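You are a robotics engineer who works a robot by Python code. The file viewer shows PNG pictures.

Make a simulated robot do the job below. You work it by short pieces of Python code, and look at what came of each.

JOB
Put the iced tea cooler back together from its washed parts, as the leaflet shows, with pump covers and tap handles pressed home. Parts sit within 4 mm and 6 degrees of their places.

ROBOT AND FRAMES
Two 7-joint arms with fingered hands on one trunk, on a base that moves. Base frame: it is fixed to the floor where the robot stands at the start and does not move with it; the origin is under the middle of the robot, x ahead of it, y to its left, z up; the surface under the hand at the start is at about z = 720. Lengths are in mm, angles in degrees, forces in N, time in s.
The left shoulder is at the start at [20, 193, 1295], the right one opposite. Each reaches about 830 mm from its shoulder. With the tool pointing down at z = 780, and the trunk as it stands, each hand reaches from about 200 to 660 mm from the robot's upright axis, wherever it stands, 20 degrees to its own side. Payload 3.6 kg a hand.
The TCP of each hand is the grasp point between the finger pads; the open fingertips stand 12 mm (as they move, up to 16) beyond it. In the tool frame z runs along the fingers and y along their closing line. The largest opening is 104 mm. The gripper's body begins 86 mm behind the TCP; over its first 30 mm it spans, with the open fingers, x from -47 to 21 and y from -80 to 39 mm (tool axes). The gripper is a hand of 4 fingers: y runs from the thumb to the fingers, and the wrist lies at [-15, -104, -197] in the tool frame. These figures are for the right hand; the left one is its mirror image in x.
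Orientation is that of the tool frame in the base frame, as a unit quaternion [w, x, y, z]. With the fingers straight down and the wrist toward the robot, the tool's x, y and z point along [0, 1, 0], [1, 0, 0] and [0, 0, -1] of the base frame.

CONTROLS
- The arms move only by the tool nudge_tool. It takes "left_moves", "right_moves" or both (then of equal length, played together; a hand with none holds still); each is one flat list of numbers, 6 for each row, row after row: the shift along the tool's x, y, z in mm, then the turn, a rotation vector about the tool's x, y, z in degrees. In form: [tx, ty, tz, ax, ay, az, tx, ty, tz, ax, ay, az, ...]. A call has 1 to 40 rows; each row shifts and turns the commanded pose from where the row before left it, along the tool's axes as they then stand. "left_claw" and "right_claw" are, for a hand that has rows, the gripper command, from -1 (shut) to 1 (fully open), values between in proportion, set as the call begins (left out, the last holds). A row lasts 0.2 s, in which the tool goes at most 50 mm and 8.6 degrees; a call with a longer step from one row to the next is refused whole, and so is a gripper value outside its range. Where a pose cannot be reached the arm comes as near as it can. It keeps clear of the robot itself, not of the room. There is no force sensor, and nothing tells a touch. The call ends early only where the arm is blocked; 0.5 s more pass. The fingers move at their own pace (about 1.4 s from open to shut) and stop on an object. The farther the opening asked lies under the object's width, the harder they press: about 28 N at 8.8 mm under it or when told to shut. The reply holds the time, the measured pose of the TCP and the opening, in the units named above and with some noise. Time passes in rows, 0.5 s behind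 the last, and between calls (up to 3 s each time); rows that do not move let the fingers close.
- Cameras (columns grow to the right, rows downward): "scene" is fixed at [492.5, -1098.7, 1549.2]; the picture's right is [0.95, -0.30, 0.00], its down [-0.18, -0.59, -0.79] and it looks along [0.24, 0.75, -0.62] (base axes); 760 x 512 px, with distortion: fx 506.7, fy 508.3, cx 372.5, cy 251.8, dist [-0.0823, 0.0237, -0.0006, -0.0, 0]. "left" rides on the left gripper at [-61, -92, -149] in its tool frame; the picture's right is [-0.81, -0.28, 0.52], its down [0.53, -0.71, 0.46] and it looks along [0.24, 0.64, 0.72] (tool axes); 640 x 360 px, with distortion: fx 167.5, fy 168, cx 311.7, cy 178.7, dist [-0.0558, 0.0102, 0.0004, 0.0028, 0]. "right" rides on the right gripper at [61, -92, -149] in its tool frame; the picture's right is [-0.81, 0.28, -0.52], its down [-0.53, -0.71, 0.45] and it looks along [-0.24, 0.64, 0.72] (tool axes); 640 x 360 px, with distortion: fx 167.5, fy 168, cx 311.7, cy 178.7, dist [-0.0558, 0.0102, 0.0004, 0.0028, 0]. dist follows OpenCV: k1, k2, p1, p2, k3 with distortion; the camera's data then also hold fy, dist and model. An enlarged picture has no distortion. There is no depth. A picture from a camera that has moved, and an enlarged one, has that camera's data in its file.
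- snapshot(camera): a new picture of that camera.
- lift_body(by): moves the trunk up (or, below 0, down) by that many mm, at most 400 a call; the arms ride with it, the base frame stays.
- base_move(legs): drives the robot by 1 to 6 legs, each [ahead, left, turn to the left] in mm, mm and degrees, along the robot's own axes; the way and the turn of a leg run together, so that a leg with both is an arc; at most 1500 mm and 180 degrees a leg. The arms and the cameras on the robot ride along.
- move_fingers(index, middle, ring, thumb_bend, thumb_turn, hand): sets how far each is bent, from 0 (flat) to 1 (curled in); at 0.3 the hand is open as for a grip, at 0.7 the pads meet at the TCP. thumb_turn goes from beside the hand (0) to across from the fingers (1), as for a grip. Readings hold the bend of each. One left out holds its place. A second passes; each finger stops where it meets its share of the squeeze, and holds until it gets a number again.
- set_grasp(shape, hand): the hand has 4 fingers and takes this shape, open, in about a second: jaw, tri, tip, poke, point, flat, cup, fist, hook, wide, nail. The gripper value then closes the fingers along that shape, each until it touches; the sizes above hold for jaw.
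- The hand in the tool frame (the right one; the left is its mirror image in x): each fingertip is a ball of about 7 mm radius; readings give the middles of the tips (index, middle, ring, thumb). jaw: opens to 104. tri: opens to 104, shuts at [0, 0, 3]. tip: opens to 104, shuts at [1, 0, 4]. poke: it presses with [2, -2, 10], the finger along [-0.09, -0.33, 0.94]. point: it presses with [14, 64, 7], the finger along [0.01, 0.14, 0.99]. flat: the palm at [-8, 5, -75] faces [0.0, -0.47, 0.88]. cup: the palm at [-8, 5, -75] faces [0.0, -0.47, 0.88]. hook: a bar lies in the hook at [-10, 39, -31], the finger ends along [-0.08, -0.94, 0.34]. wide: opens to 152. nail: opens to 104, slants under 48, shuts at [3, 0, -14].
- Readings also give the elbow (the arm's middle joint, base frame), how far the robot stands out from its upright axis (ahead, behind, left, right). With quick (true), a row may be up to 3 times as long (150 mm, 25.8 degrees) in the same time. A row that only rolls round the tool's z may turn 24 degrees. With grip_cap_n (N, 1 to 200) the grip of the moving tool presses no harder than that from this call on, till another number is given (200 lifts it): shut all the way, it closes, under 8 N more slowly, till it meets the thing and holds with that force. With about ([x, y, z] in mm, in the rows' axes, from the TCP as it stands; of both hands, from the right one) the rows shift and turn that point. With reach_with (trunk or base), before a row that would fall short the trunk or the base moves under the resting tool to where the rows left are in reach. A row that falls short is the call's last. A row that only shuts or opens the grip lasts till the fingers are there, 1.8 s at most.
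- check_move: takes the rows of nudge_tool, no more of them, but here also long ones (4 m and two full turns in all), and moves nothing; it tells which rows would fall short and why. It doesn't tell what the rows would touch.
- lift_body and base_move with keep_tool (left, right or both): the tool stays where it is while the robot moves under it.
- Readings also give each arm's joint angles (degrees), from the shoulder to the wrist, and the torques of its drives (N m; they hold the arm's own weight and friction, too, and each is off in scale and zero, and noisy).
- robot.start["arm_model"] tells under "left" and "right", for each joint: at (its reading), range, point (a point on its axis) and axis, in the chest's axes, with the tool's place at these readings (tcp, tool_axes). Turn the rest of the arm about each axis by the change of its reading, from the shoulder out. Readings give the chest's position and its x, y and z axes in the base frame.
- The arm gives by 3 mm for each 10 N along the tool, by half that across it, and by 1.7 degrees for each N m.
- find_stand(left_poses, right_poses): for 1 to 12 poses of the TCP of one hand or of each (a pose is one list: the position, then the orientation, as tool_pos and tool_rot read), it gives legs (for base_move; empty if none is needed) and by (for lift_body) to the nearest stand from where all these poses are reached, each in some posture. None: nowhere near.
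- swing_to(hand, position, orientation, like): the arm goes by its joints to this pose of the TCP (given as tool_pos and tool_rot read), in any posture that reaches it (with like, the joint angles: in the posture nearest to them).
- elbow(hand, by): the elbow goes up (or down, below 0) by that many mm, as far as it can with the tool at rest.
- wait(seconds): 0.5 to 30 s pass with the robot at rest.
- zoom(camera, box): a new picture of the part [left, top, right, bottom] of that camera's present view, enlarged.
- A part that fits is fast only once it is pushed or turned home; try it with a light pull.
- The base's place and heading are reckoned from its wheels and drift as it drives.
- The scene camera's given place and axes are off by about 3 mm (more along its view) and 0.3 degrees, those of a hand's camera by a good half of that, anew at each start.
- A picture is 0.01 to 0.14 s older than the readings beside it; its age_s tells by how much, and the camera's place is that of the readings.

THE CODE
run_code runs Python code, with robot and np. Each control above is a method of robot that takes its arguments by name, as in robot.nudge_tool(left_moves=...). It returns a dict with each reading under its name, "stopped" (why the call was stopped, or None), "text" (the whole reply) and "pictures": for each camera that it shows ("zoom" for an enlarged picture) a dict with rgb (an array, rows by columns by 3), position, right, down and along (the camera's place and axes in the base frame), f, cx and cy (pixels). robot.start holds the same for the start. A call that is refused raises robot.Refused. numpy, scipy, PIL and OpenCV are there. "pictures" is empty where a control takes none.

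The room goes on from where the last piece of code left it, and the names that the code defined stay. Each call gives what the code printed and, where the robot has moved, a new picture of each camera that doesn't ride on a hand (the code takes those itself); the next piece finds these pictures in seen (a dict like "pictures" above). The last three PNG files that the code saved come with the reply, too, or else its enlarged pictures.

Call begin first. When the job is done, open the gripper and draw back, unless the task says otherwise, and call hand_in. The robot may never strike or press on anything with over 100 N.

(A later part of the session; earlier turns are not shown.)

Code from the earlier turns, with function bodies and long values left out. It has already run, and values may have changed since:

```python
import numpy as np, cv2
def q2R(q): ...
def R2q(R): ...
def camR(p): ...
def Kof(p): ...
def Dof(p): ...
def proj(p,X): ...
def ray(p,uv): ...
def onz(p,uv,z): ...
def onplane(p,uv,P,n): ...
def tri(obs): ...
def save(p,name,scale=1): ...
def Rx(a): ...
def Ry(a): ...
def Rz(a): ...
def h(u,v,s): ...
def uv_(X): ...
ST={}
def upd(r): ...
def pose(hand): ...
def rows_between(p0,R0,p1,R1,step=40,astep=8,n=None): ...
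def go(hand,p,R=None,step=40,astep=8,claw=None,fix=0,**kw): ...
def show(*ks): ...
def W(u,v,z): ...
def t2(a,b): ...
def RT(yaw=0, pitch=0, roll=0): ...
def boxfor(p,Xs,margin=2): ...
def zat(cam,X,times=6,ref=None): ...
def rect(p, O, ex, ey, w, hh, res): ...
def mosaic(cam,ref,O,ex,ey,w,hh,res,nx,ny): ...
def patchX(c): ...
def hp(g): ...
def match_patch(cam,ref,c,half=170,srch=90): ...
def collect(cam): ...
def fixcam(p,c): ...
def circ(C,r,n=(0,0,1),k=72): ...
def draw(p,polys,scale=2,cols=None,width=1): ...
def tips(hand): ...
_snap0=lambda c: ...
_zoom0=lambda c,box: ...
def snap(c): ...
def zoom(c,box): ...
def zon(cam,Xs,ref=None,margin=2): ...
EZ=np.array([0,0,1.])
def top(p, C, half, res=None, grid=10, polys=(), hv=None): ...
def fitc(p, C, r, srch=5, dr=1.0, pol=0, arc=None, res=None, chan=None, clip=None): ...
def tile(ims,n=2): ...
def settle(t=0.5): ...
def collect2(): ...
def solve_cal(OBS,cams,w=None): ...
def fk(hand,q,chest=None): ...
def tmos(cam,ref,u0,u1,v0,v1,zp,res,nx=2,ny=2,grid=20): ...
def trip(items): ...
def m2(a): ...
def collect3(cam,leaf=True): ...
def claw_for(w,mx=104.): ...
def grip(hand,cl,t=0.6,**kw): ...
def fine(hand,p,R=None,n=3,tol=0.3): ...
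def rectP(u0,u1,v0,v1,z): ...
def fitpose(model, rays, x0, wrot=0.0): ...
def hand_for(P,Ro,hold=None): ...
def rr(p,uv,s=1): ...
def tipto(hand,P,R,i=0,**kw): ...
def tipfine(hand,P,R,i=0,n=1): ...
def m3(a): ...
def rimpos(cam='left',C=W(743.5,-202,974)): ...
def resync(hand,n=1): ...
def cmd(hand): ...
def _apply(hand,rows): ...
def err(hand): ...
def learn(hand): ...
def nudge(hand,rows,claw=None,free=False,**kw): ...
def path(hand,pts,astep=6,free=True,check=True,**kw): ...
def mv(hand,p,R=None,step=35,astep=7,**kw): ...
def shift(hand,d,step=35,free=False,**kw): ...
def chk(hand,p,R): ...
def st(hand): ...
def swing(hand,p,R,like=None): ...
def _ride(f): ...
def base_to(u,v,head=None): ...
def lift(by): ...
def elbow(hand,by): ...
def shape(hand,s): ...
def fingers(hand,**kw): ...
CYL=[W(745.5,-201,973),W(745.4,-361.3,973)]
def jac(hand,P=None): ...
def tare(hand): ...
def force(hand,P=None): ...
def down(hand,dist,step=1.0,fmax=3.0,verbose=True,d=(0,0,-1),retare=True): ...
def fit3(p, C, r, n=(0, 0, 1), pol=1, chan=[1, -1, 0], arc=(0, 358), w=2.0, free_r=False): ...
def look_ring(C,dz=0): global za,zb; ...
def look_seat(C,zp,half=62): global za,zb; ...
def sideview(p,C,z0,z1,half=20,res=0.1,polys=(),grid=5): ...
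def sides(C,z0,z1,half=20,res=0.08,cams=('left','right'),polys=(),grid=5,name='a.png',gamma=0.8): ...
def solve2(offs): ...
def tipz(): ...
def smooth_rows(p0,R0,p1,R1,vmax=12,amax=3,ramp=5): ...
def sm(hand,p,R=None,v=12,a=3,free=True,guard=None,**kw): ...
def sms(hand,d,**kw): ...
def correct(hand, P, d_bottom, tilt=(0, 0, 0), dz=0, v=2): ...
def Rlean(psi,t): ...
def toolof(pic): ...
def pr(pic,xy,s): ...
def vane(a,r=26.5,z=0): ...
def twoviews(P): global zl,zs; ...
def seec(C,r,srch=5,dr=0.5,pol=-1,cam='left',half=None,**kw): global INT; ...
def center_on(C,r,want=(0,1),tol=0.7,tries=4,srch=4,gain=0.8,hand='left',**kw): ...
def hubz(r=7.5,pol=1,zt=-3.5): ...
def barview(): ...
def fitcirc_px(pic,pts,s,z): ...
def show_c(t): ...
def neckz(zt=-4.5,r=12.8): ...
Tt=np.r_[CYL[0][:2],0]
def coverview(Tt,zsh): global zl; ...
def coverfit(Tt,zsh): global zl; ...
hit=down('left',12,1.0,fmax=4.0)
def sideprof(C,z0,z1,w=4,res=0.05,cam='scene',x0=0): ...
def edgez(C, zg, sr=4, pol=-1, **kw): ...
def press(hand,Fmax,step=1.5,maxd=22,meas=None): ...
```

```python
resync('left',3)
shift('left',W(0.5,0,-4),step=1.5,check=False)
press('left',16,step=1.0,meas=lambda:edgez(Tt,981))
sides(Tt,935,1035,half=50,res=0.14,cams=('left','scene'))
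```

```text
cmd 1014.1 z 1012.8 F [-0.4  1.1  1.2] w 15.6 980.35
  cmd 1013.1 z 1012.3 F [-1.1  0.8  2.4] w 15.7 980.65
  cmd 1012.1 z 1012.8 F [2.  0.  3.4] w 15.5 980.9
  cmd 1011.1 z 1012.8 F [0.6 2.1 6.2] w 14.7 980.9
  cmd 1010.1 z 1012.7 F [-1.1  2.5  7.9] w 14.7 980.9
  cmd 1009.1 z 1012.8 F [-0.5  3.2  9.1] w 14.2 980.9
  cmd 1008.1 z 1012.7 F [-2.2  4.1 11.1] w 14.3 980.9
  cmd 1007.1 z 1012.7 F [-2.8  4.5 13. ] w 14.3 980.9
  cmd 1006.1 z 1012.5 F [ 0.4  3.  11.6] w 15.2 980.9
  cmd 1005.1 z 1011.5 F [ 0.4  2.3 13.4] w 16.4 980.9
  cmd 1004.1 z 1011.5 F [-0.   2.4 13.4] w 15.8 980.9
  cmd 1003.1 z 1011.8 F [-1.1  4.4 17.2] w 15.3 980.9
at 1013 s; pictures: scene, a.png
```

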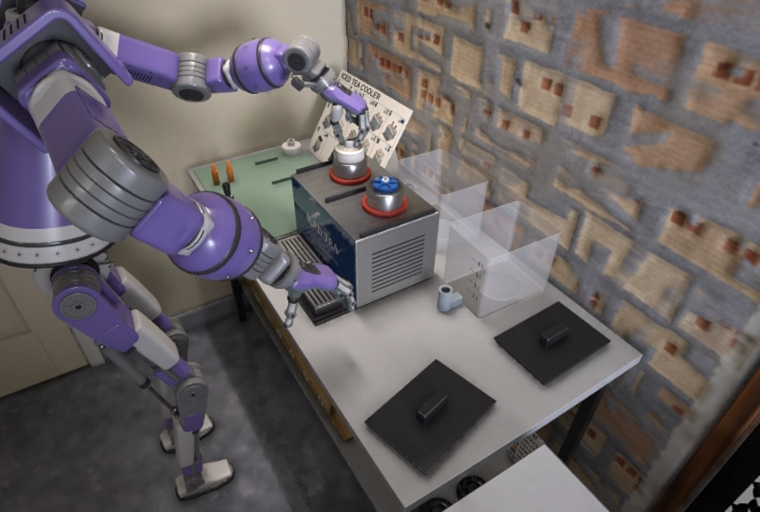

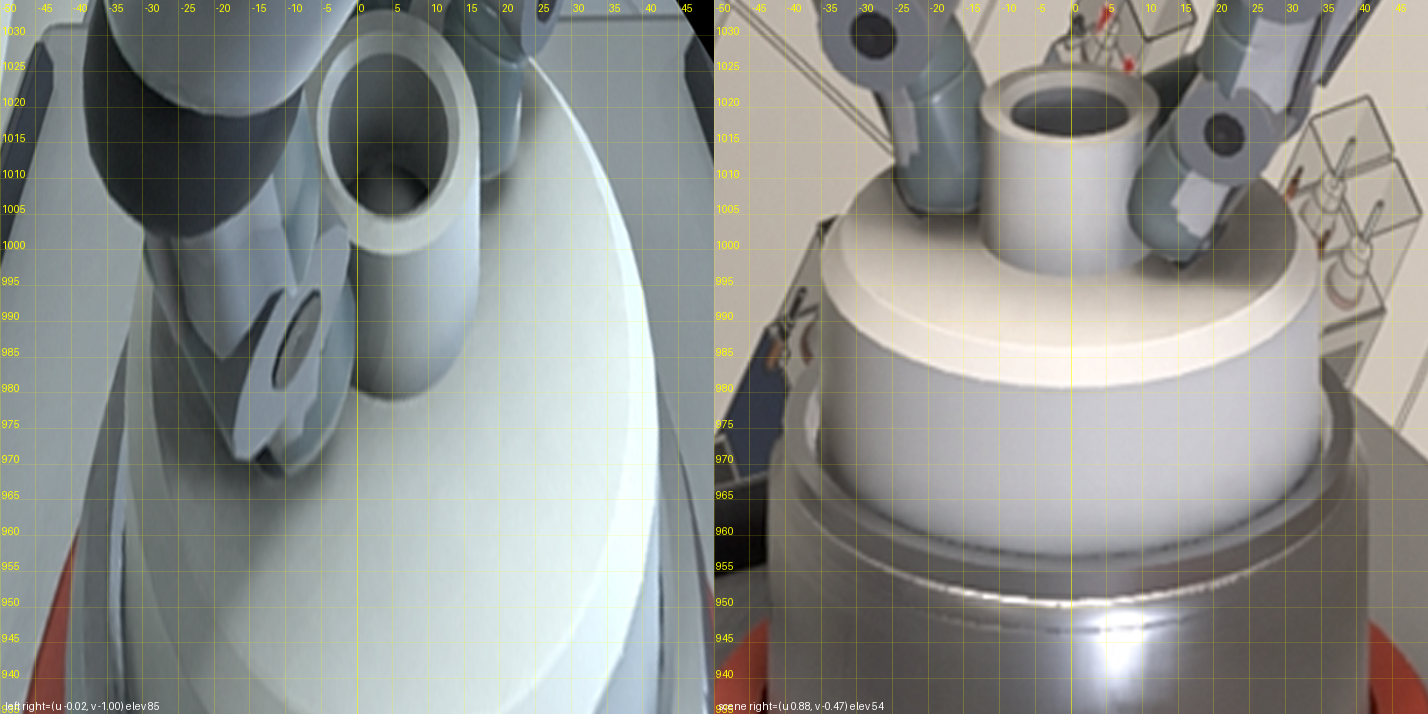

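```python
def pulltest(hand,Fp=-2.0,meas=None,maxn=20):
    for k in range(maxn):
        F=force(hand); s=2.0 if F[2]>8 else (1.0 if F[2]>2 else 0.5)
        shift(hand,[0,0,s],step=s/2,check=False); F=force(hand)
        print('  cmd %.1f z %.1f'%(cmd(hand)[0][2],pose(hand)[0][2]),uv_(F),meas() if meas else '')
        if F[2]<Fp: break
pulltest('left',meas=lambda:edgez(Tt,981))
shift('left',[0,0,-1.5],step=0.75,check=False); print(uv_(force('left')),edgez(Tt,981))
grip('left',claw_for(60),t=1.2); print(edgez(Tt,981))
shift('left',[0,0,30],step=6); resync('left',3); print(edgez(Tt,981))
sides(Tt,935,1035,half=50,res=0.14,cams=('left','scene'))
```

```text
cmd 1005.1 z 1011.8 [-0.8  4.4 15. ] 980.9
  cmd 1007.1 z 1011.9 [1.  1.4 9.3] 980.9
  cmd 1009.1 z 1012.0 [1.2 1.7 6.7] 980.9
  cmd 1010.1 z 1012.0 [1.2 1.9 4.9] 980.9
  cmd 1011.1 z 1011.4 [0.  2.7 5.2] 980.9
  cmd 1012.1 z 1011.4 [0.8 1.8 3.2] 980.9
  cmd 1013.1 z 1011.6 [0.6 2.5 2.4] 980.9
  cmd 1014.1 z 1011.9 [ 0.9  1.3 -0.1] 980.9
  cmd 1014.6 z 1013.8 [ 1.2  2.8 -1.3] 980.9
  cmd 1015.1 z 1013.7 [ 3.1  1.3 -0.8] 980.9
  cmd 1015.6 z 1013.8 [ 1.7  2.  -1.6] 980.9
  cmd 1016.1 z 1013.9 [ 4.1  2.3 -1.6] 980.9
  cmd 1016.6 z 1013.9 [ 3.1  2.3 -3.1] 980.9
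[1.3 4.3 2.3] 980.9
grip 59.4 [[-9.4, 36.9, 3.8], [8.0, 36.1, 3.9], [24.5, -7.5, -56.1], [0.3, -38.1, 2.6]]
980.95
980.95
at 1026 s; pictures: scene, a.png
```

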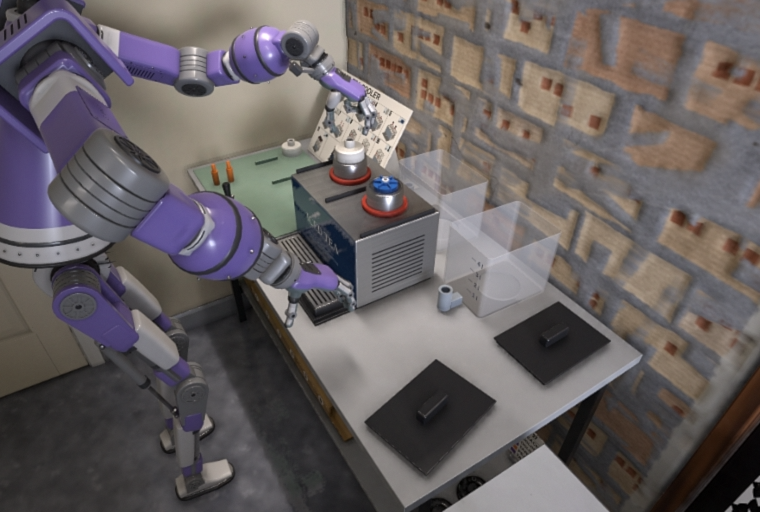

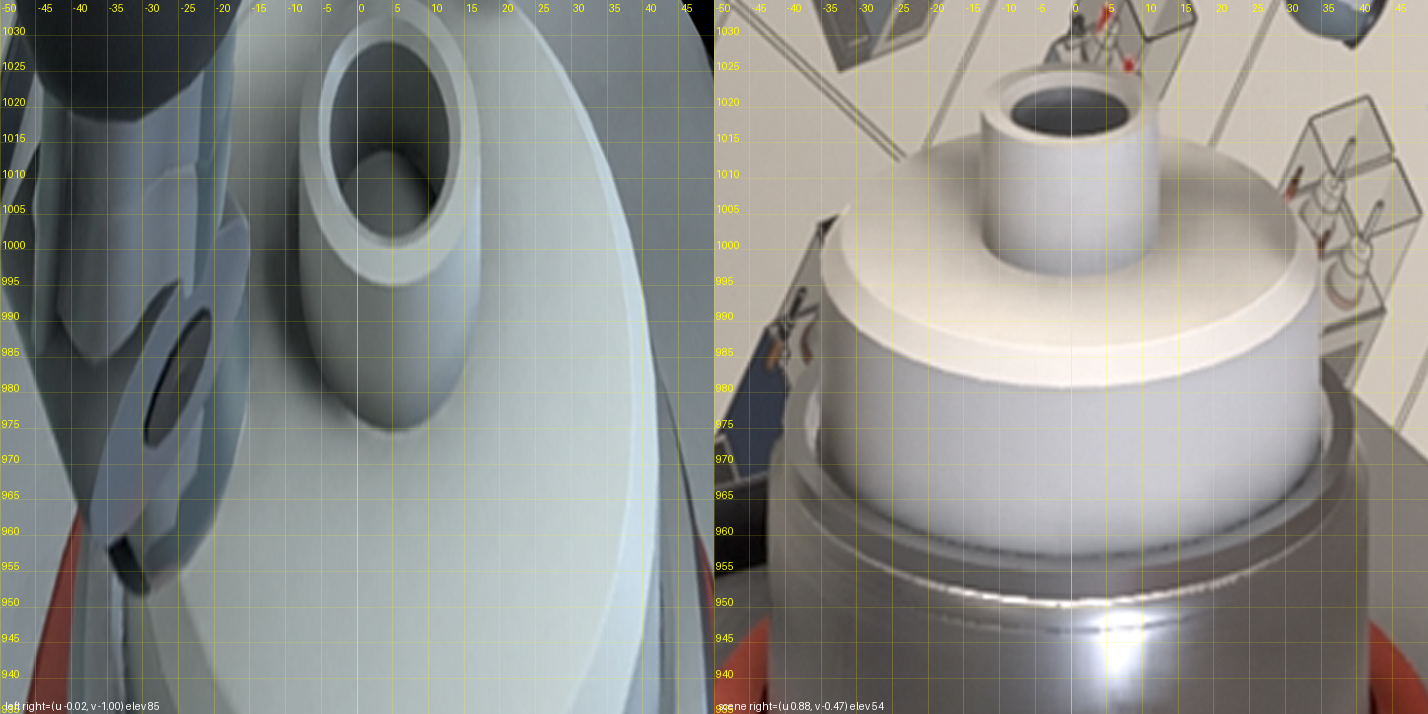

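```python
path('left',[(cmd('left')[0]+[0,0,15],None,12),(W(700,60,1050),RT(-5),30)])
shift('right',[0,0,100],step=25)
lift(-110); st('right'); st('left')
for yaw in [0,15,30,45]:
    print(yaw,chk('left',W(808,349,765),RT(yaw))[:330].replace('\n',' '))
print(ST['stands out'] if 'stands out' in ST else [k for k in ST if 'out' in k])
```

```text
chest [ 225.8 -135.6 1183.1]
right [ 483.1 -533.   849.9] err [0. 0. 0.] [0. 0. 0.] w 103.9 q [ 58 113 -79 134  10 -21  85] elb [ 200 -626 1263]
left [701.3  58.6 940.2] err [0. 0. 0.] [0. 0. 0.] w 59.4 q [ 62  36 -22 118  35 -96  30] elb [409 233 975]
0 every row is in reach left fingertips at the last pose, as now bent (base frame): [[741.0, 529.0, 760.0], [737.0, 545.0, 760.0], [690.0, 551.0, 820.0], [666.0, 520.0, 761.0]]
15 every row is in reach left fingertips at the last pose, as now bent (base frame): [[739.0, 539.0, 760.0], [731.0, 554.0, 760.0], [685.0, 547.0, 820.0], [669.0, 511.0, 761.0]]
30 every row is in reach left fingertips at the last pose, as now bent (base frame): [[736.0, 547.0, 760.0], [724.0, 560.0, 760.0], [680.0, 542.0, 820.0], [675.0, 502.0, 761.0]]
45 every row is in reach left fingertips at the last pose, as now bent (base frame): [[729.0, 556.0, 760.0], [715.0, 564.0, 760.0], [678.0, 535.0, 820.0], [683.0, 496.0, 761.0]]
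[599.0, 260.0, 442.0, 554.0]
at 1032 s; pictures: scene
```

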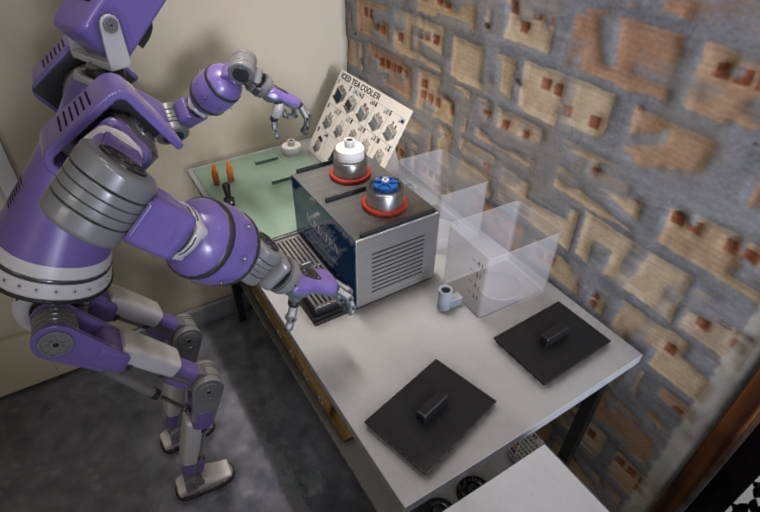

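```python
OUTK=[k for k in ST if 'out' in k][0]; print(OUTK)
Rk=RT(25,0); grip('left',claw_for(52))
path('left',[(W(760,220,890),RT(12),25)]); st('left'); print(ST[OUTK])
path('left',[(W(800,335,830),Rk,20)]); st('left'); print(ST[OUTK])
path('left',[(W(807,343,795),Rk,10)]); st('left'); print(ST[OUTK])
c,im=seec(W(808,343,770),12.8,srch=9,dr=0.4,pol=0,half=45); save(im,'a.png')
```

```text
stands out
grip 51.8 [[-9.2, 32.1, 3.6], [8.9, 32.8, 3.6], [24.9, -6.8, -55.1], [0.3, -34.5, 2.7]]
left [757.1 219.7 888.9] err [-1.4 -0.1 -0.6] [-0.1  0.1 -0. ] w 51.8 q [ 58  42 -14  95  33 -81  25] elb [383 261 988]
[650.0, 260.0, 471.0, 554.0]
left [799.9 338.6 830.1] err [-0.1  2.4  0.1] [0.1 0.2 0.3] w 51.8 q [ 66  40 -14  64  28 -65  20] elb [ 418  251 1000]
[688.0, 260.0, 526.0, 554.0]
left [808.5 343.3 794.3] err [ 1.1  0.3 -0.5] [ 0.2  0.  -0.1] w 51.8 q [ 68  37 -14  54  28 -58  16] elb [ 425  240 1001]
[697.0, 260.0, 532.0, 554.0]
seen [808.9 342.6 770. ] 11.71 0.43 in tool [-1.   1.9 24.7]
at 1039 s; pictures: scene, a.png
```

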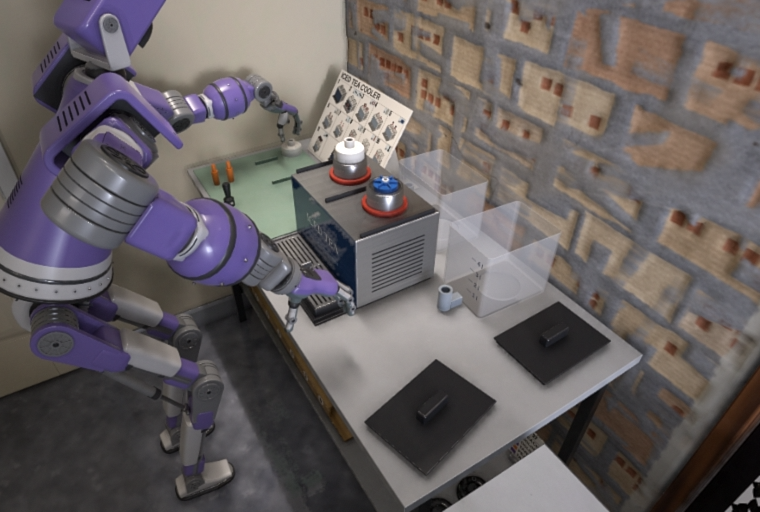

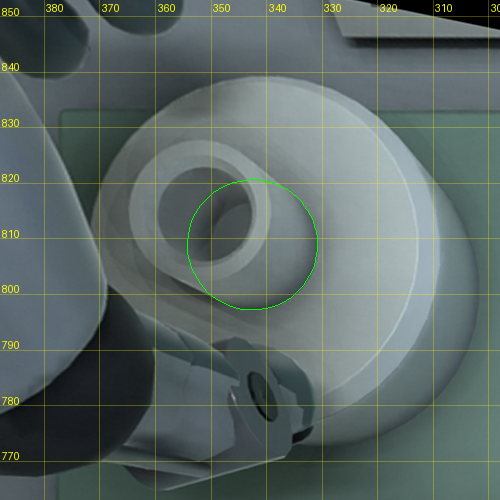

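```python
path('left',[(W(814,351,788),Rk,6)])
c,im=center_on(W(815,352,770),12.8,want=(0,0),srch=3,tries=1,dr=0.3,pol=0,half=40)
shift('left',[0,0,769-cmd('left')[0][2]],step=4)
c,im=center_on(c,12.8,want=(0.5,0),srch=3,dr=0.3,pol=0,half=40)
hit=down('left',6,1.0,fmax=2.0); print(hit, tips('left')[:,2])
save(im,'a.png')
```

```text
seen [814.6 352.5 770. ] 12.78 0.6 in tool [ 0.7  2.6 16.7]
seen [814.7 353.5 770. ] 12.8 0.61 in tool [ 0.1  0.8 17. ]
seen [815.1 352.7 770. ] 12.74 0.57 in tool [ 0.4  1.7 -1.3]
seen [815.5 353.9 770. ] 12.72 0.59 in tool [-0.3 -0.2 -2.2]
seen [815.1 353.8 770. ] 12.69 0.58 in tool [-0.2 -0.5 -2.2]
seen [815.1 353.8 770. ] 12.69 0.57 in tool [-0.1 -0.5 -2.3]
seen [815.2 353.8 770. ] 12.7 0.57 in tool [-0.1 -0.4 -2.3]
  cmd z 768.0 z 767.5 err [-2.2  0.6 -0.5] F [ 0.1 -0.2 -0.4]
  cmd z 767.0 z 767.1 err [-1.1  2.3  0.1] F [-0.4 -0.3  0.3]
  cmd z 766.0 z 766.5 err [-1.5  0.9  0.5] F [-0.6 -0.4  0.6]
  cmd z 765.0 z 766.1 err [-1.3  0.8  1.1] F [-0.8  0.1  1.5]
  cmd z 764.0 z 765.0 err [0.4 1.9 1. ] F [-1.5 -0.2  3.6]
True [761.3 761.4 820.3 762.4]
at 1046 s; pictures: scene, a.png
```

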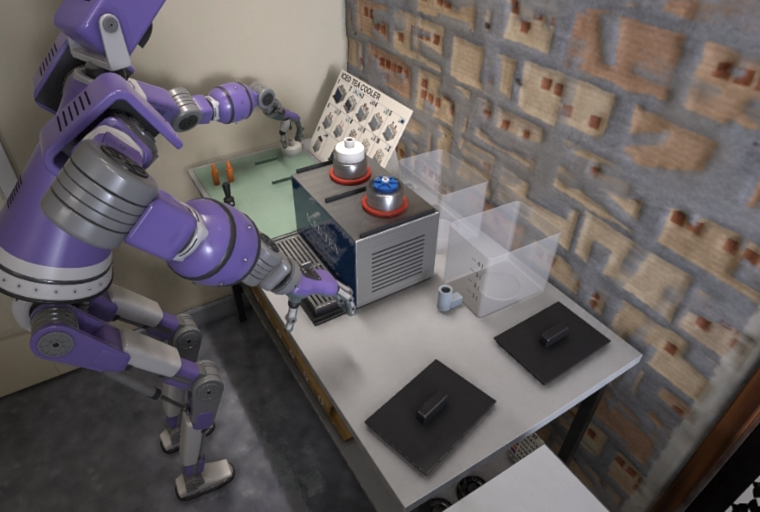

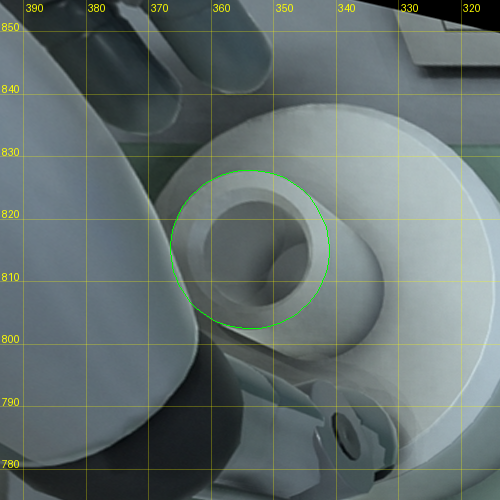

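```python
shift('left',[0,0,1.8],step=1,check=False); tare('left')
grip('left',-1,t=1.8,grip_cap_n=10); print(uv_(force('left')))
im0=neckz()
shift('left',[0,0,20],step=2.5,check=False); print(ST['left_gripper_width'],ST['left_fingertips'],uv_(force('left'))); st('left')
sm('left',W(770,255,786),RT(10),v=14,guard=12); print(ST['left_gripper_width'],ST['left_fingertips'])
settle(6); print(ST['left_gripper_width'],ST['left_fingertips'])
im1=neckz(); save(tile([im0,im1],2),'a.png',1.5)
```

```text
grip 19.8 [[-8.3, 12.0, 4.2], [8.8, 11.9, 2.7], [24.6, -4.3, -66.7], [-0.1, -19.6, 2.0]]
[2.2 0.3 0.3]
19.8 neck in tool [ 2.   1.9 -4.5] 12.65 0.48
15.8 [[-9.5, 11.9, 6.0], [7.3, 12.7, 3.1], [24.6, -4.3, -66.7], [-0.4, -21.3, 2.2]] [ 2.   0.2 -2.5]
left [817.1 350.  785.1] err [ 0.4 -1.2 -0.7] [-0.  -0.2 -0.1] w 15.8 q [ 71  35 -15  47  28 -54  13] elb [ 440  234 1003]
16.3 [[-7.6, 12.2, 4.2], [7.3, 12.7, 3.1], [24.6, -4.3, -66.7], [-1.0, -21.0, 2.6]]
16.0 [[-7.6, 12.2, 4.2], [8.1, 11.7, 3.9], [24.6, -4.3, -66.7], [-1.0, -21.0, 2.6]]
16.0 neck in tool [ 1.1  0.6 -4.5] 12.45 0.51
at 1061 s; pictures: scene, a.png
```

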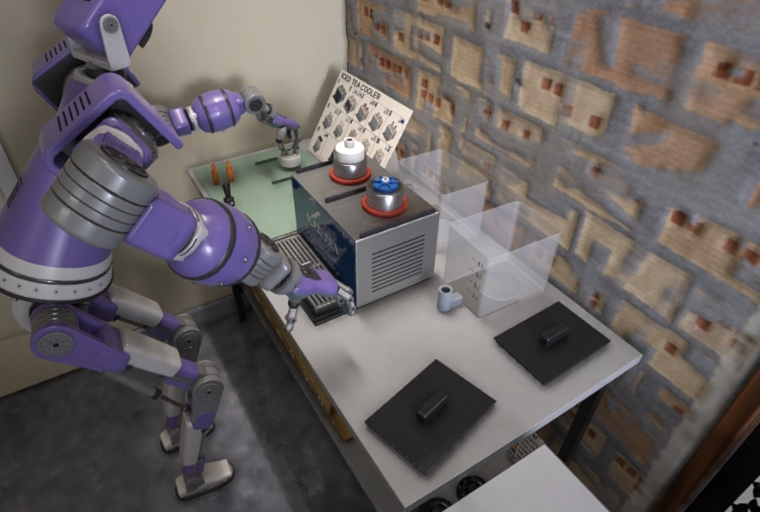

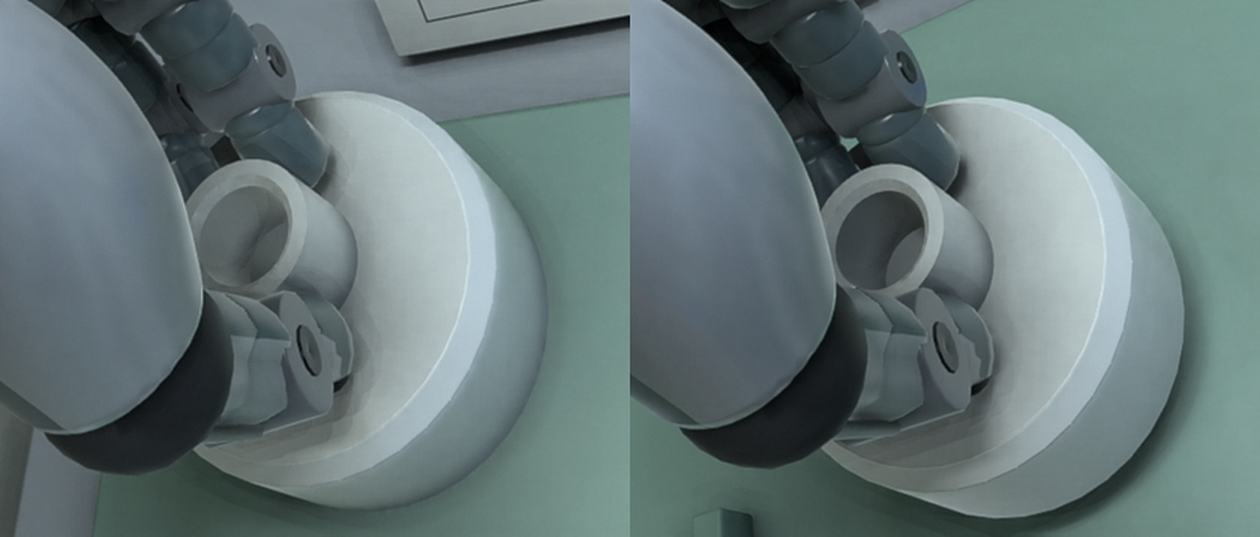

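```python
Rk=RT(-20,0)
sm('left',W(680,130,950),Rk,v=14,guard=12); st('left')
lift(110); st('left'); print(ST['left_fingertips'])
shift('right',[0,0,-100],step=25)
Rk=RT(-35,0); neck=np.array([1.0,0,0])
sm('left',W(640,10,1060),Rk,v=14,guard=12)
base_to(175,-296); st('left')
sm('left',W(645,-340,1060),Rk,v=14,guard=12)
Tt=np.r_[CYL[1][:2],0]; pt=Tt-Rk@neck; pt[2]=1055
sm('left',pt,Rk,v=12,guard=12); pt[2]=1040; sm('left',pt,Rk,v=5,guard=12); st('left'); print(ST['left_fingertips'])
coverfit(Tt,1026)
sides(Tt,940,1055,half=50,res=0.14,cams=('left','scene'))
```

```text
left [679.4 131.3 950.2] err [-0.5  1.1  0.2] [ 0.  -0.2  0.3] w 16.6 q [ 55  51 -12 116  57 -85  11] elb [ 360  294 1008]
chest [ 176.6 -135.2 1296.5]
left [ 682.1  130.3 1057.4] err [0. 0. 0.] [0. 0. 0.] w 16.6 q [ 49  49 -22 105  56 -80   8] elb [ 345  281 1138]
[[-8.6, 11.0, 4.2], [8.1, 11.7, 3.9], [24.6, -4.3, -66.7], [-1.0, -21.0, 2.6]]
base [ 170.5 -293.4] 13.9
left [ 637.9 -144.3 1060.7] err [-0.6 -0.2  0.6] [ 0.1  0.1 -0.1] w 16.6 q [ 52  41 -30 116  55 -86  10] elb [ 369   94 1122]
left [ 746.  -363.4 1040.7] err [ 0.9 -1.   0.6] [0.1 0.  0.1] w 17.8 q [ 70   4 -48  75  37 -77  13] elb [ 473  -98 1146]
[[-8.6, 11.0, 4.2], [7.5, 11.9, 3.2], [24.6, -4.3, -66.7], [-1.0, -21.0, 2.6]]
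shoulder [ 742.8 -362.  1026. ] 34.35554099310096 0.3885210849672365
gasket [ 744.8 -364.6  925. ] 53.084540254122395 0.5289002817503973
at 1083 s; pictures: scene, b.png, a.png
```

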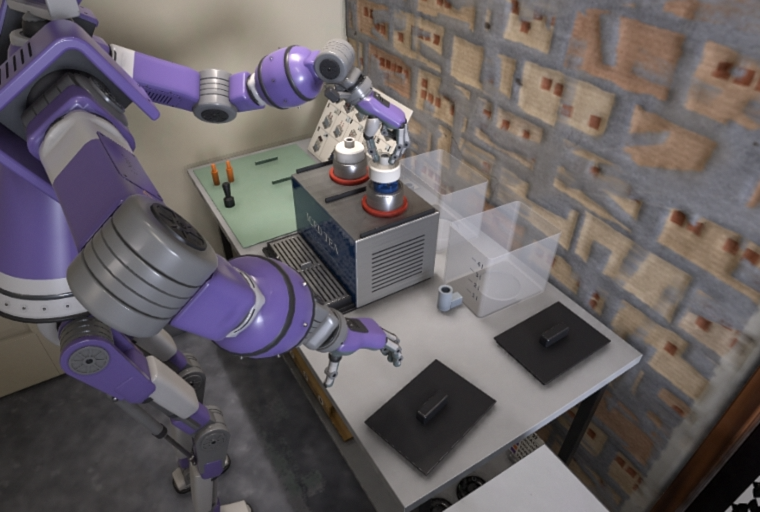

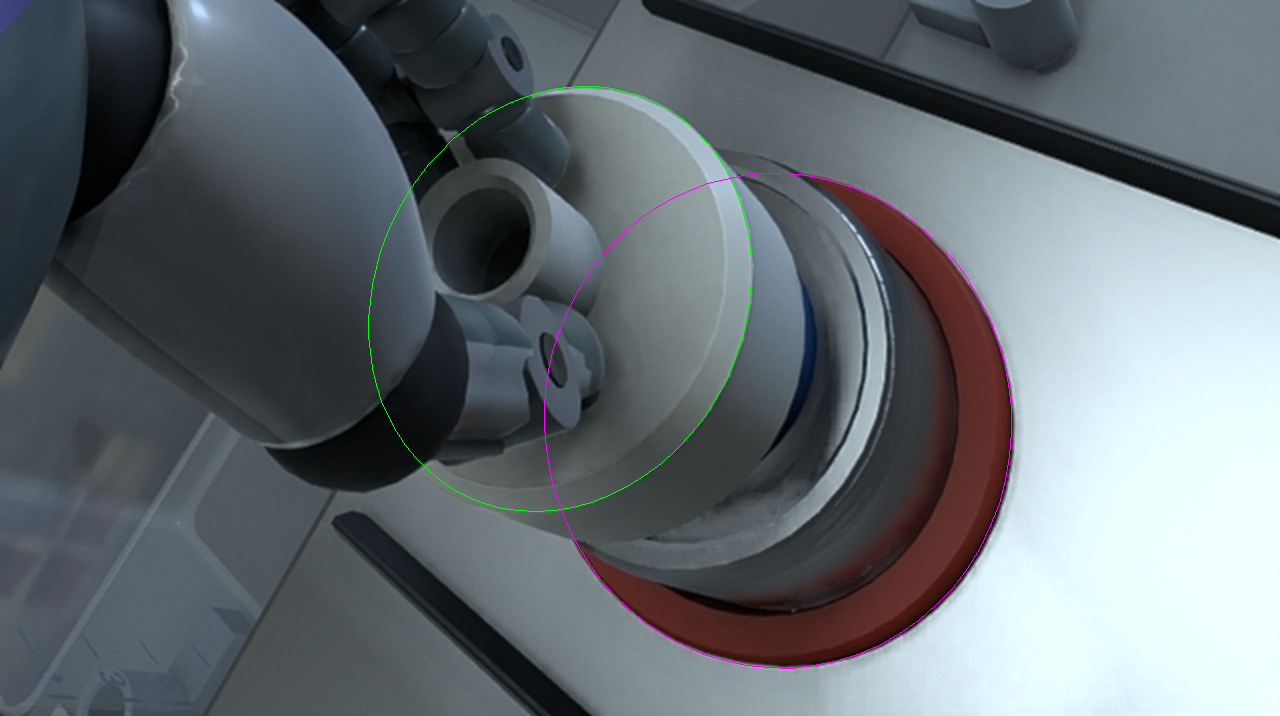

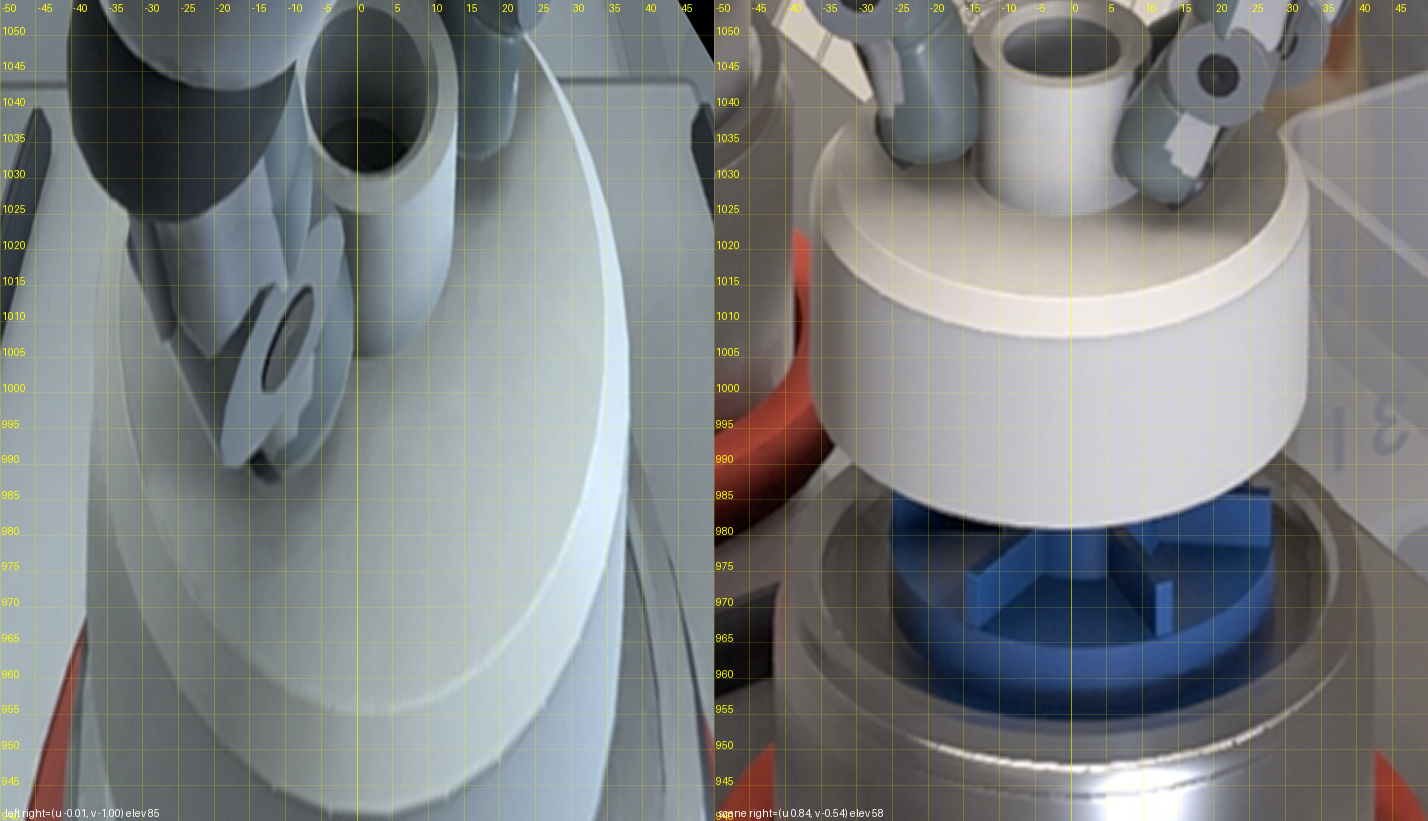

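```python
correct('left',W(744.6,-361,1000),W(-0.8,3.0,0),tilt=W(0.0,-0.025,0),dz=0,v=2)
tare('left'); sms('left',[0,0,-20],v=3,free=False); st('left'); print(uv_(force('left')))
coverfit(Tt,1006)
sides(Tt,935,1035,half=50,res=0.14,cams=('left','scene'))
```

```text
left [ 746.6 -366.  1018.6] err [ 0.7 -1.6 -1.6] [ 0.1  0.2 -0. ] w 17.4 q [ 68   4 -48  73  36 -73  12] elb [ 468 -101 1134]
[ 0.1  0.1 -0.3]
shoulder [ 741.7 -363.6 1006. ] 33.997908280016226 0.3910149002327581
gasket [ 743.6 -363.5  925. ] 52.77954237502284 0.5037554741729441
at 1088 s; pictures: scene, b.png, a.png
```

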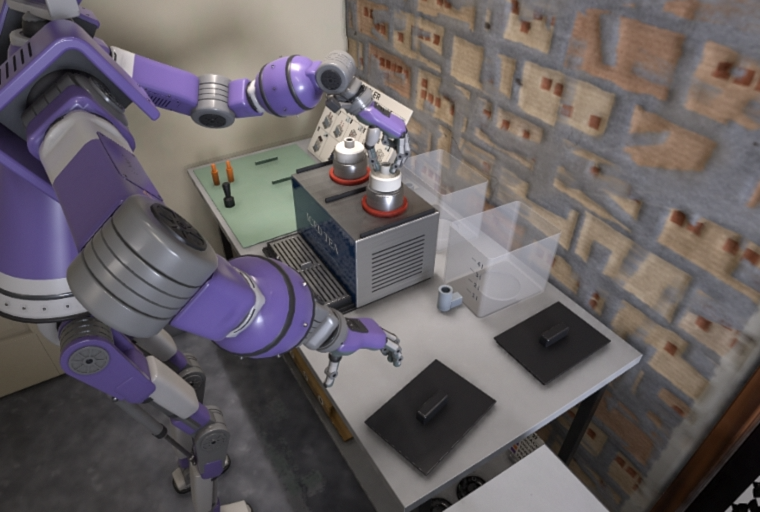

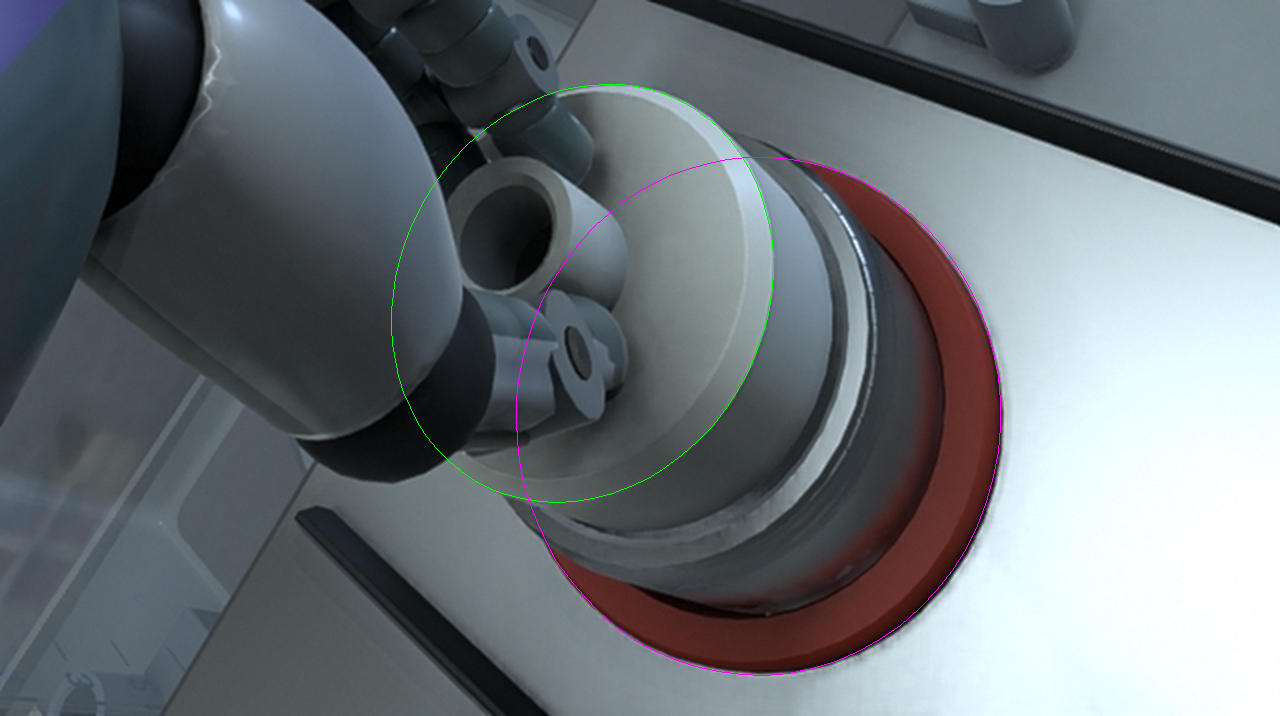

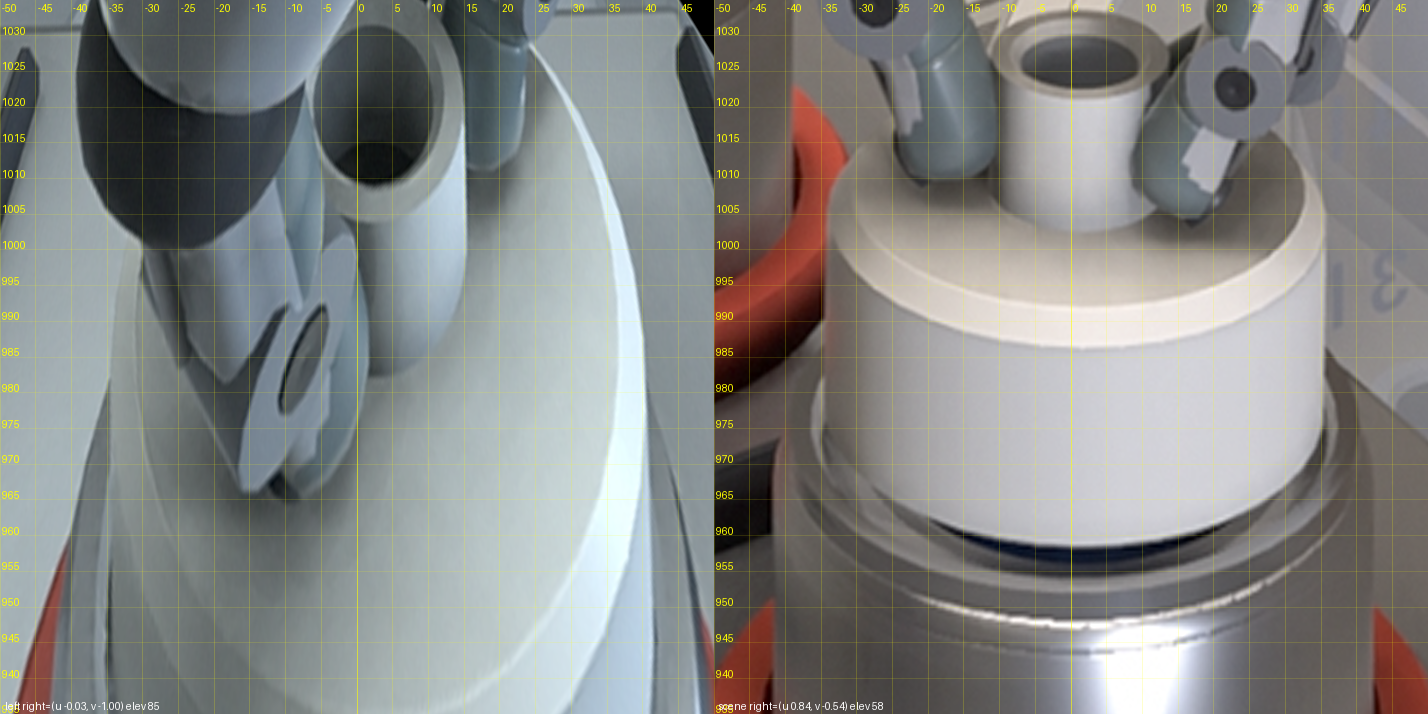

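```python
shift('left',[0,0,-3],step=1,check=False)
press('left',17,step=1.0,meas=lambda:edgez(Tt,980,sr=3.5))
sides(Tt,935,1035,half=50,res=0.14,cams=('left','scene'))
```

```text
cmd 1016.2 z 1014.7 F [ 0.1 -0.1 -0.2] w 17.4 983.2
  cmd 1015.2 z 1014.8 F [ 0.4 -0.2 -0.2] w 17.4 982.9
  cmd 1014.2 z 1013.4 F [ 0.3 -0.2 -0.4] w 17.4 982.45
  cmd 1013.2 z 1013.2 F [-0.6  0.7  0.9] w 17.4 980.9
  cmd 1012.2 z 1011.7 F [ 0.7 -0.3 -0. ] w 17.4 978.55
  cmd 1011.2 z 1011.4 F [0.4 0.2 2. ] w 17.4 978.7
  cmd 1010.2 z 1011.4 F [-1.  -0.6  4. ] w 17.0 978.55
  cmd 1009.2 z 1011.3 F [-0.7 -0.7  5.6] w 16.6 978.55
  cmd 1008.2 z 1011.3 F [-2.8  0.7  9.6] w 16.6 978.55
  cmd 1007.2 z 1011.3 F [-1.4 -0.1  8.8] w 16.4 978.55
  cmd 1006.2 z 1011.3 F [-1.8  0.5 10.7] w 16.8 978.55
  cmd 1005.2 z 1011.2 F [-1.6  1.8 12.6] w 16.8 978.5
  cmd 1004.2 z 1011.2 F [-1.8  1.8 14. ] w 16.8 978.5
  cmd 1003.2 z 1011.2 F [-3.7  2.6 15.7] w 16.8 978.5
  cmd 1002.2 z 1011.7 F [-3.1  3.4 17. ] w 16.9 978.5
  cmd 1001.2 z 1011.8 F [-2.9  2.9 18.3] w 16.8 978.5
at 1098 s; pictures: scene, a.png
```

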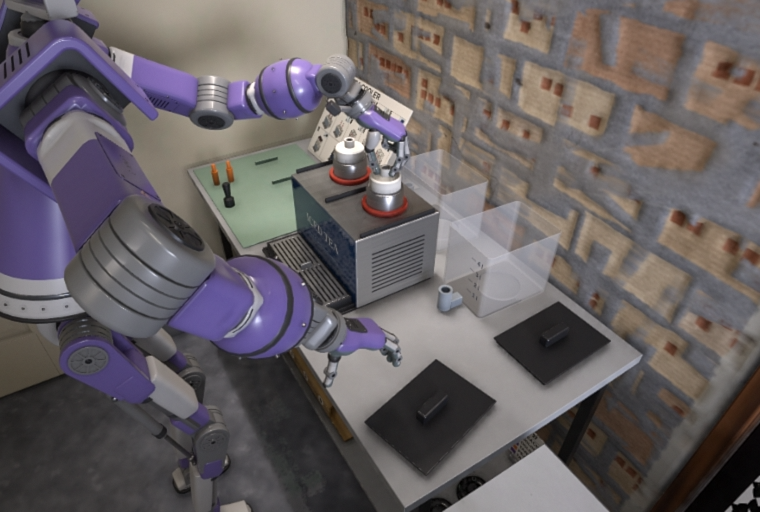

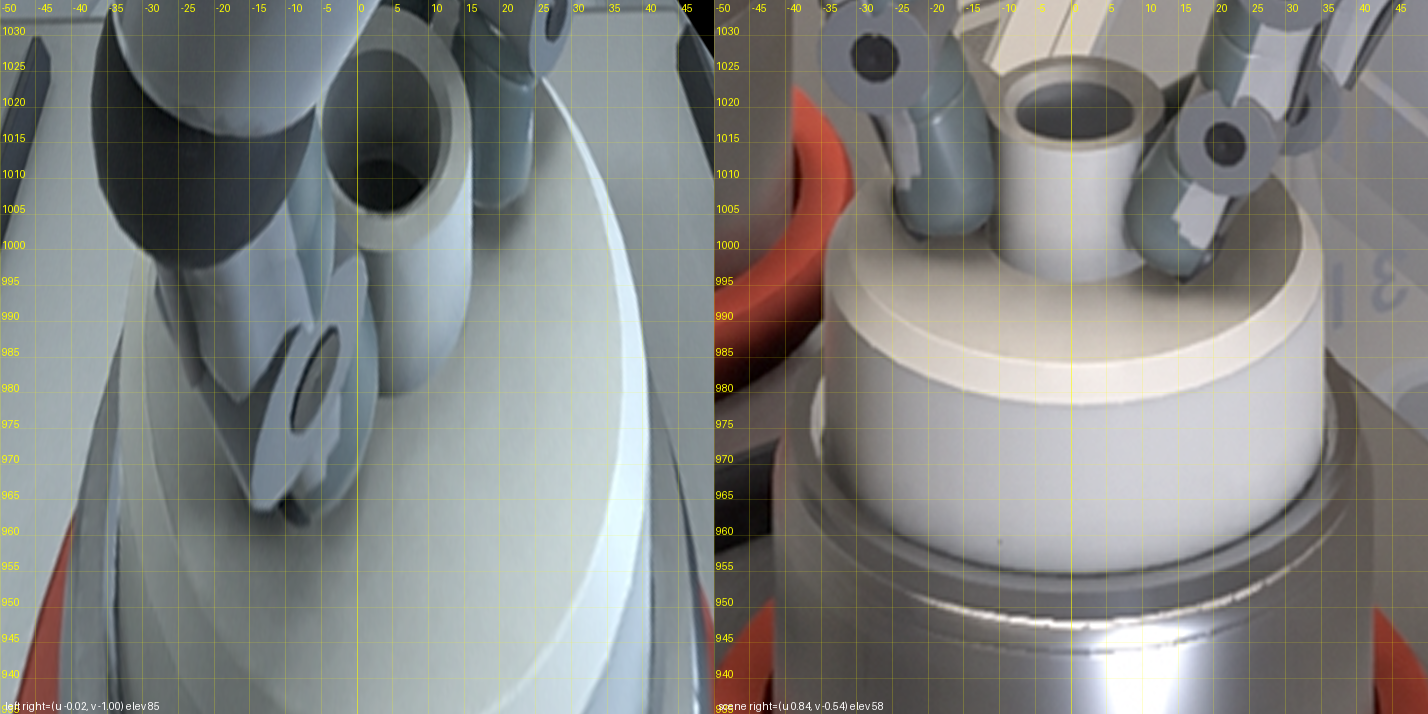

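```python
pulltest('left',Fp=-2.2,meas=lambda:edgez(Tt,979))
shift('left',[0,0,-1.5],step=0.75,check=False); print(uv_(force('left')),edgez(Tt,979))
grip('left',claw_for(60),t=1.2); print(edgez(Tt,979))
shift('left',[0,0,35],step=6); resync('left',3); print(edgez(Tt,979))
sides(Tt,935,1035,half=50,res=0.14,cams=('left','scene'))
```

```text
cmd 1003.2 z 1011.8 [-2.1  1.3 14.6] 978.5
  cmd 1005.2 z 1011.9 [-2.3  0.9 11.1] 978.5
  cmd 1007.2 z 1011.9 [-1.2 -0.1  7.5] 978.5
  cmd 1008.2 z 1011.9 [-3.1  0.9  7.9] 978.55
  cmd 1009.2 z 1012.0 [-2.6  0.6  6.5] 978.55
  cmd 1010.2 z 1012.1 [-0.3 -1.1  2.4] 978.55
  cmd 1011.2 z 1012.1 [ 0.5 -1.4  0.5] 978.55
  cmd 1011.7 z 1012.1 [-1.4 -1.3  1.5] 978.55
  cmd 1012.2 z 1012.1 [-2.5 -1.3  1.8] 978.55
  cmd 1012.7 z 1012.3 [-1.9 -1.7  0.2] 978.55
  cmd 1013.2 z 1011.7 [-1.9 -2.2 -0.3] 978.55
  cmd 1013.7 z 1011.6 [-1.8 -0.9 -0.9] 978.55
  cmd 1014.2 z 1011.6 [-2.5 -0.9 -1.7] 978.55
  cmd 1014.7 z 1011.8 [-2.2 -1.7 -3.1] 978.55
[-1.6 -2.1 -2.5] 978.55
grip 59.0 [[-8.9, 37.1, 4.6], [8.8, 36.9, 4.4], [25.4, -7.5, -55.8], [0.4, -38.3, 2.7]]
978.55
978.55
at 1111 s; pictures: scene, a.png
```

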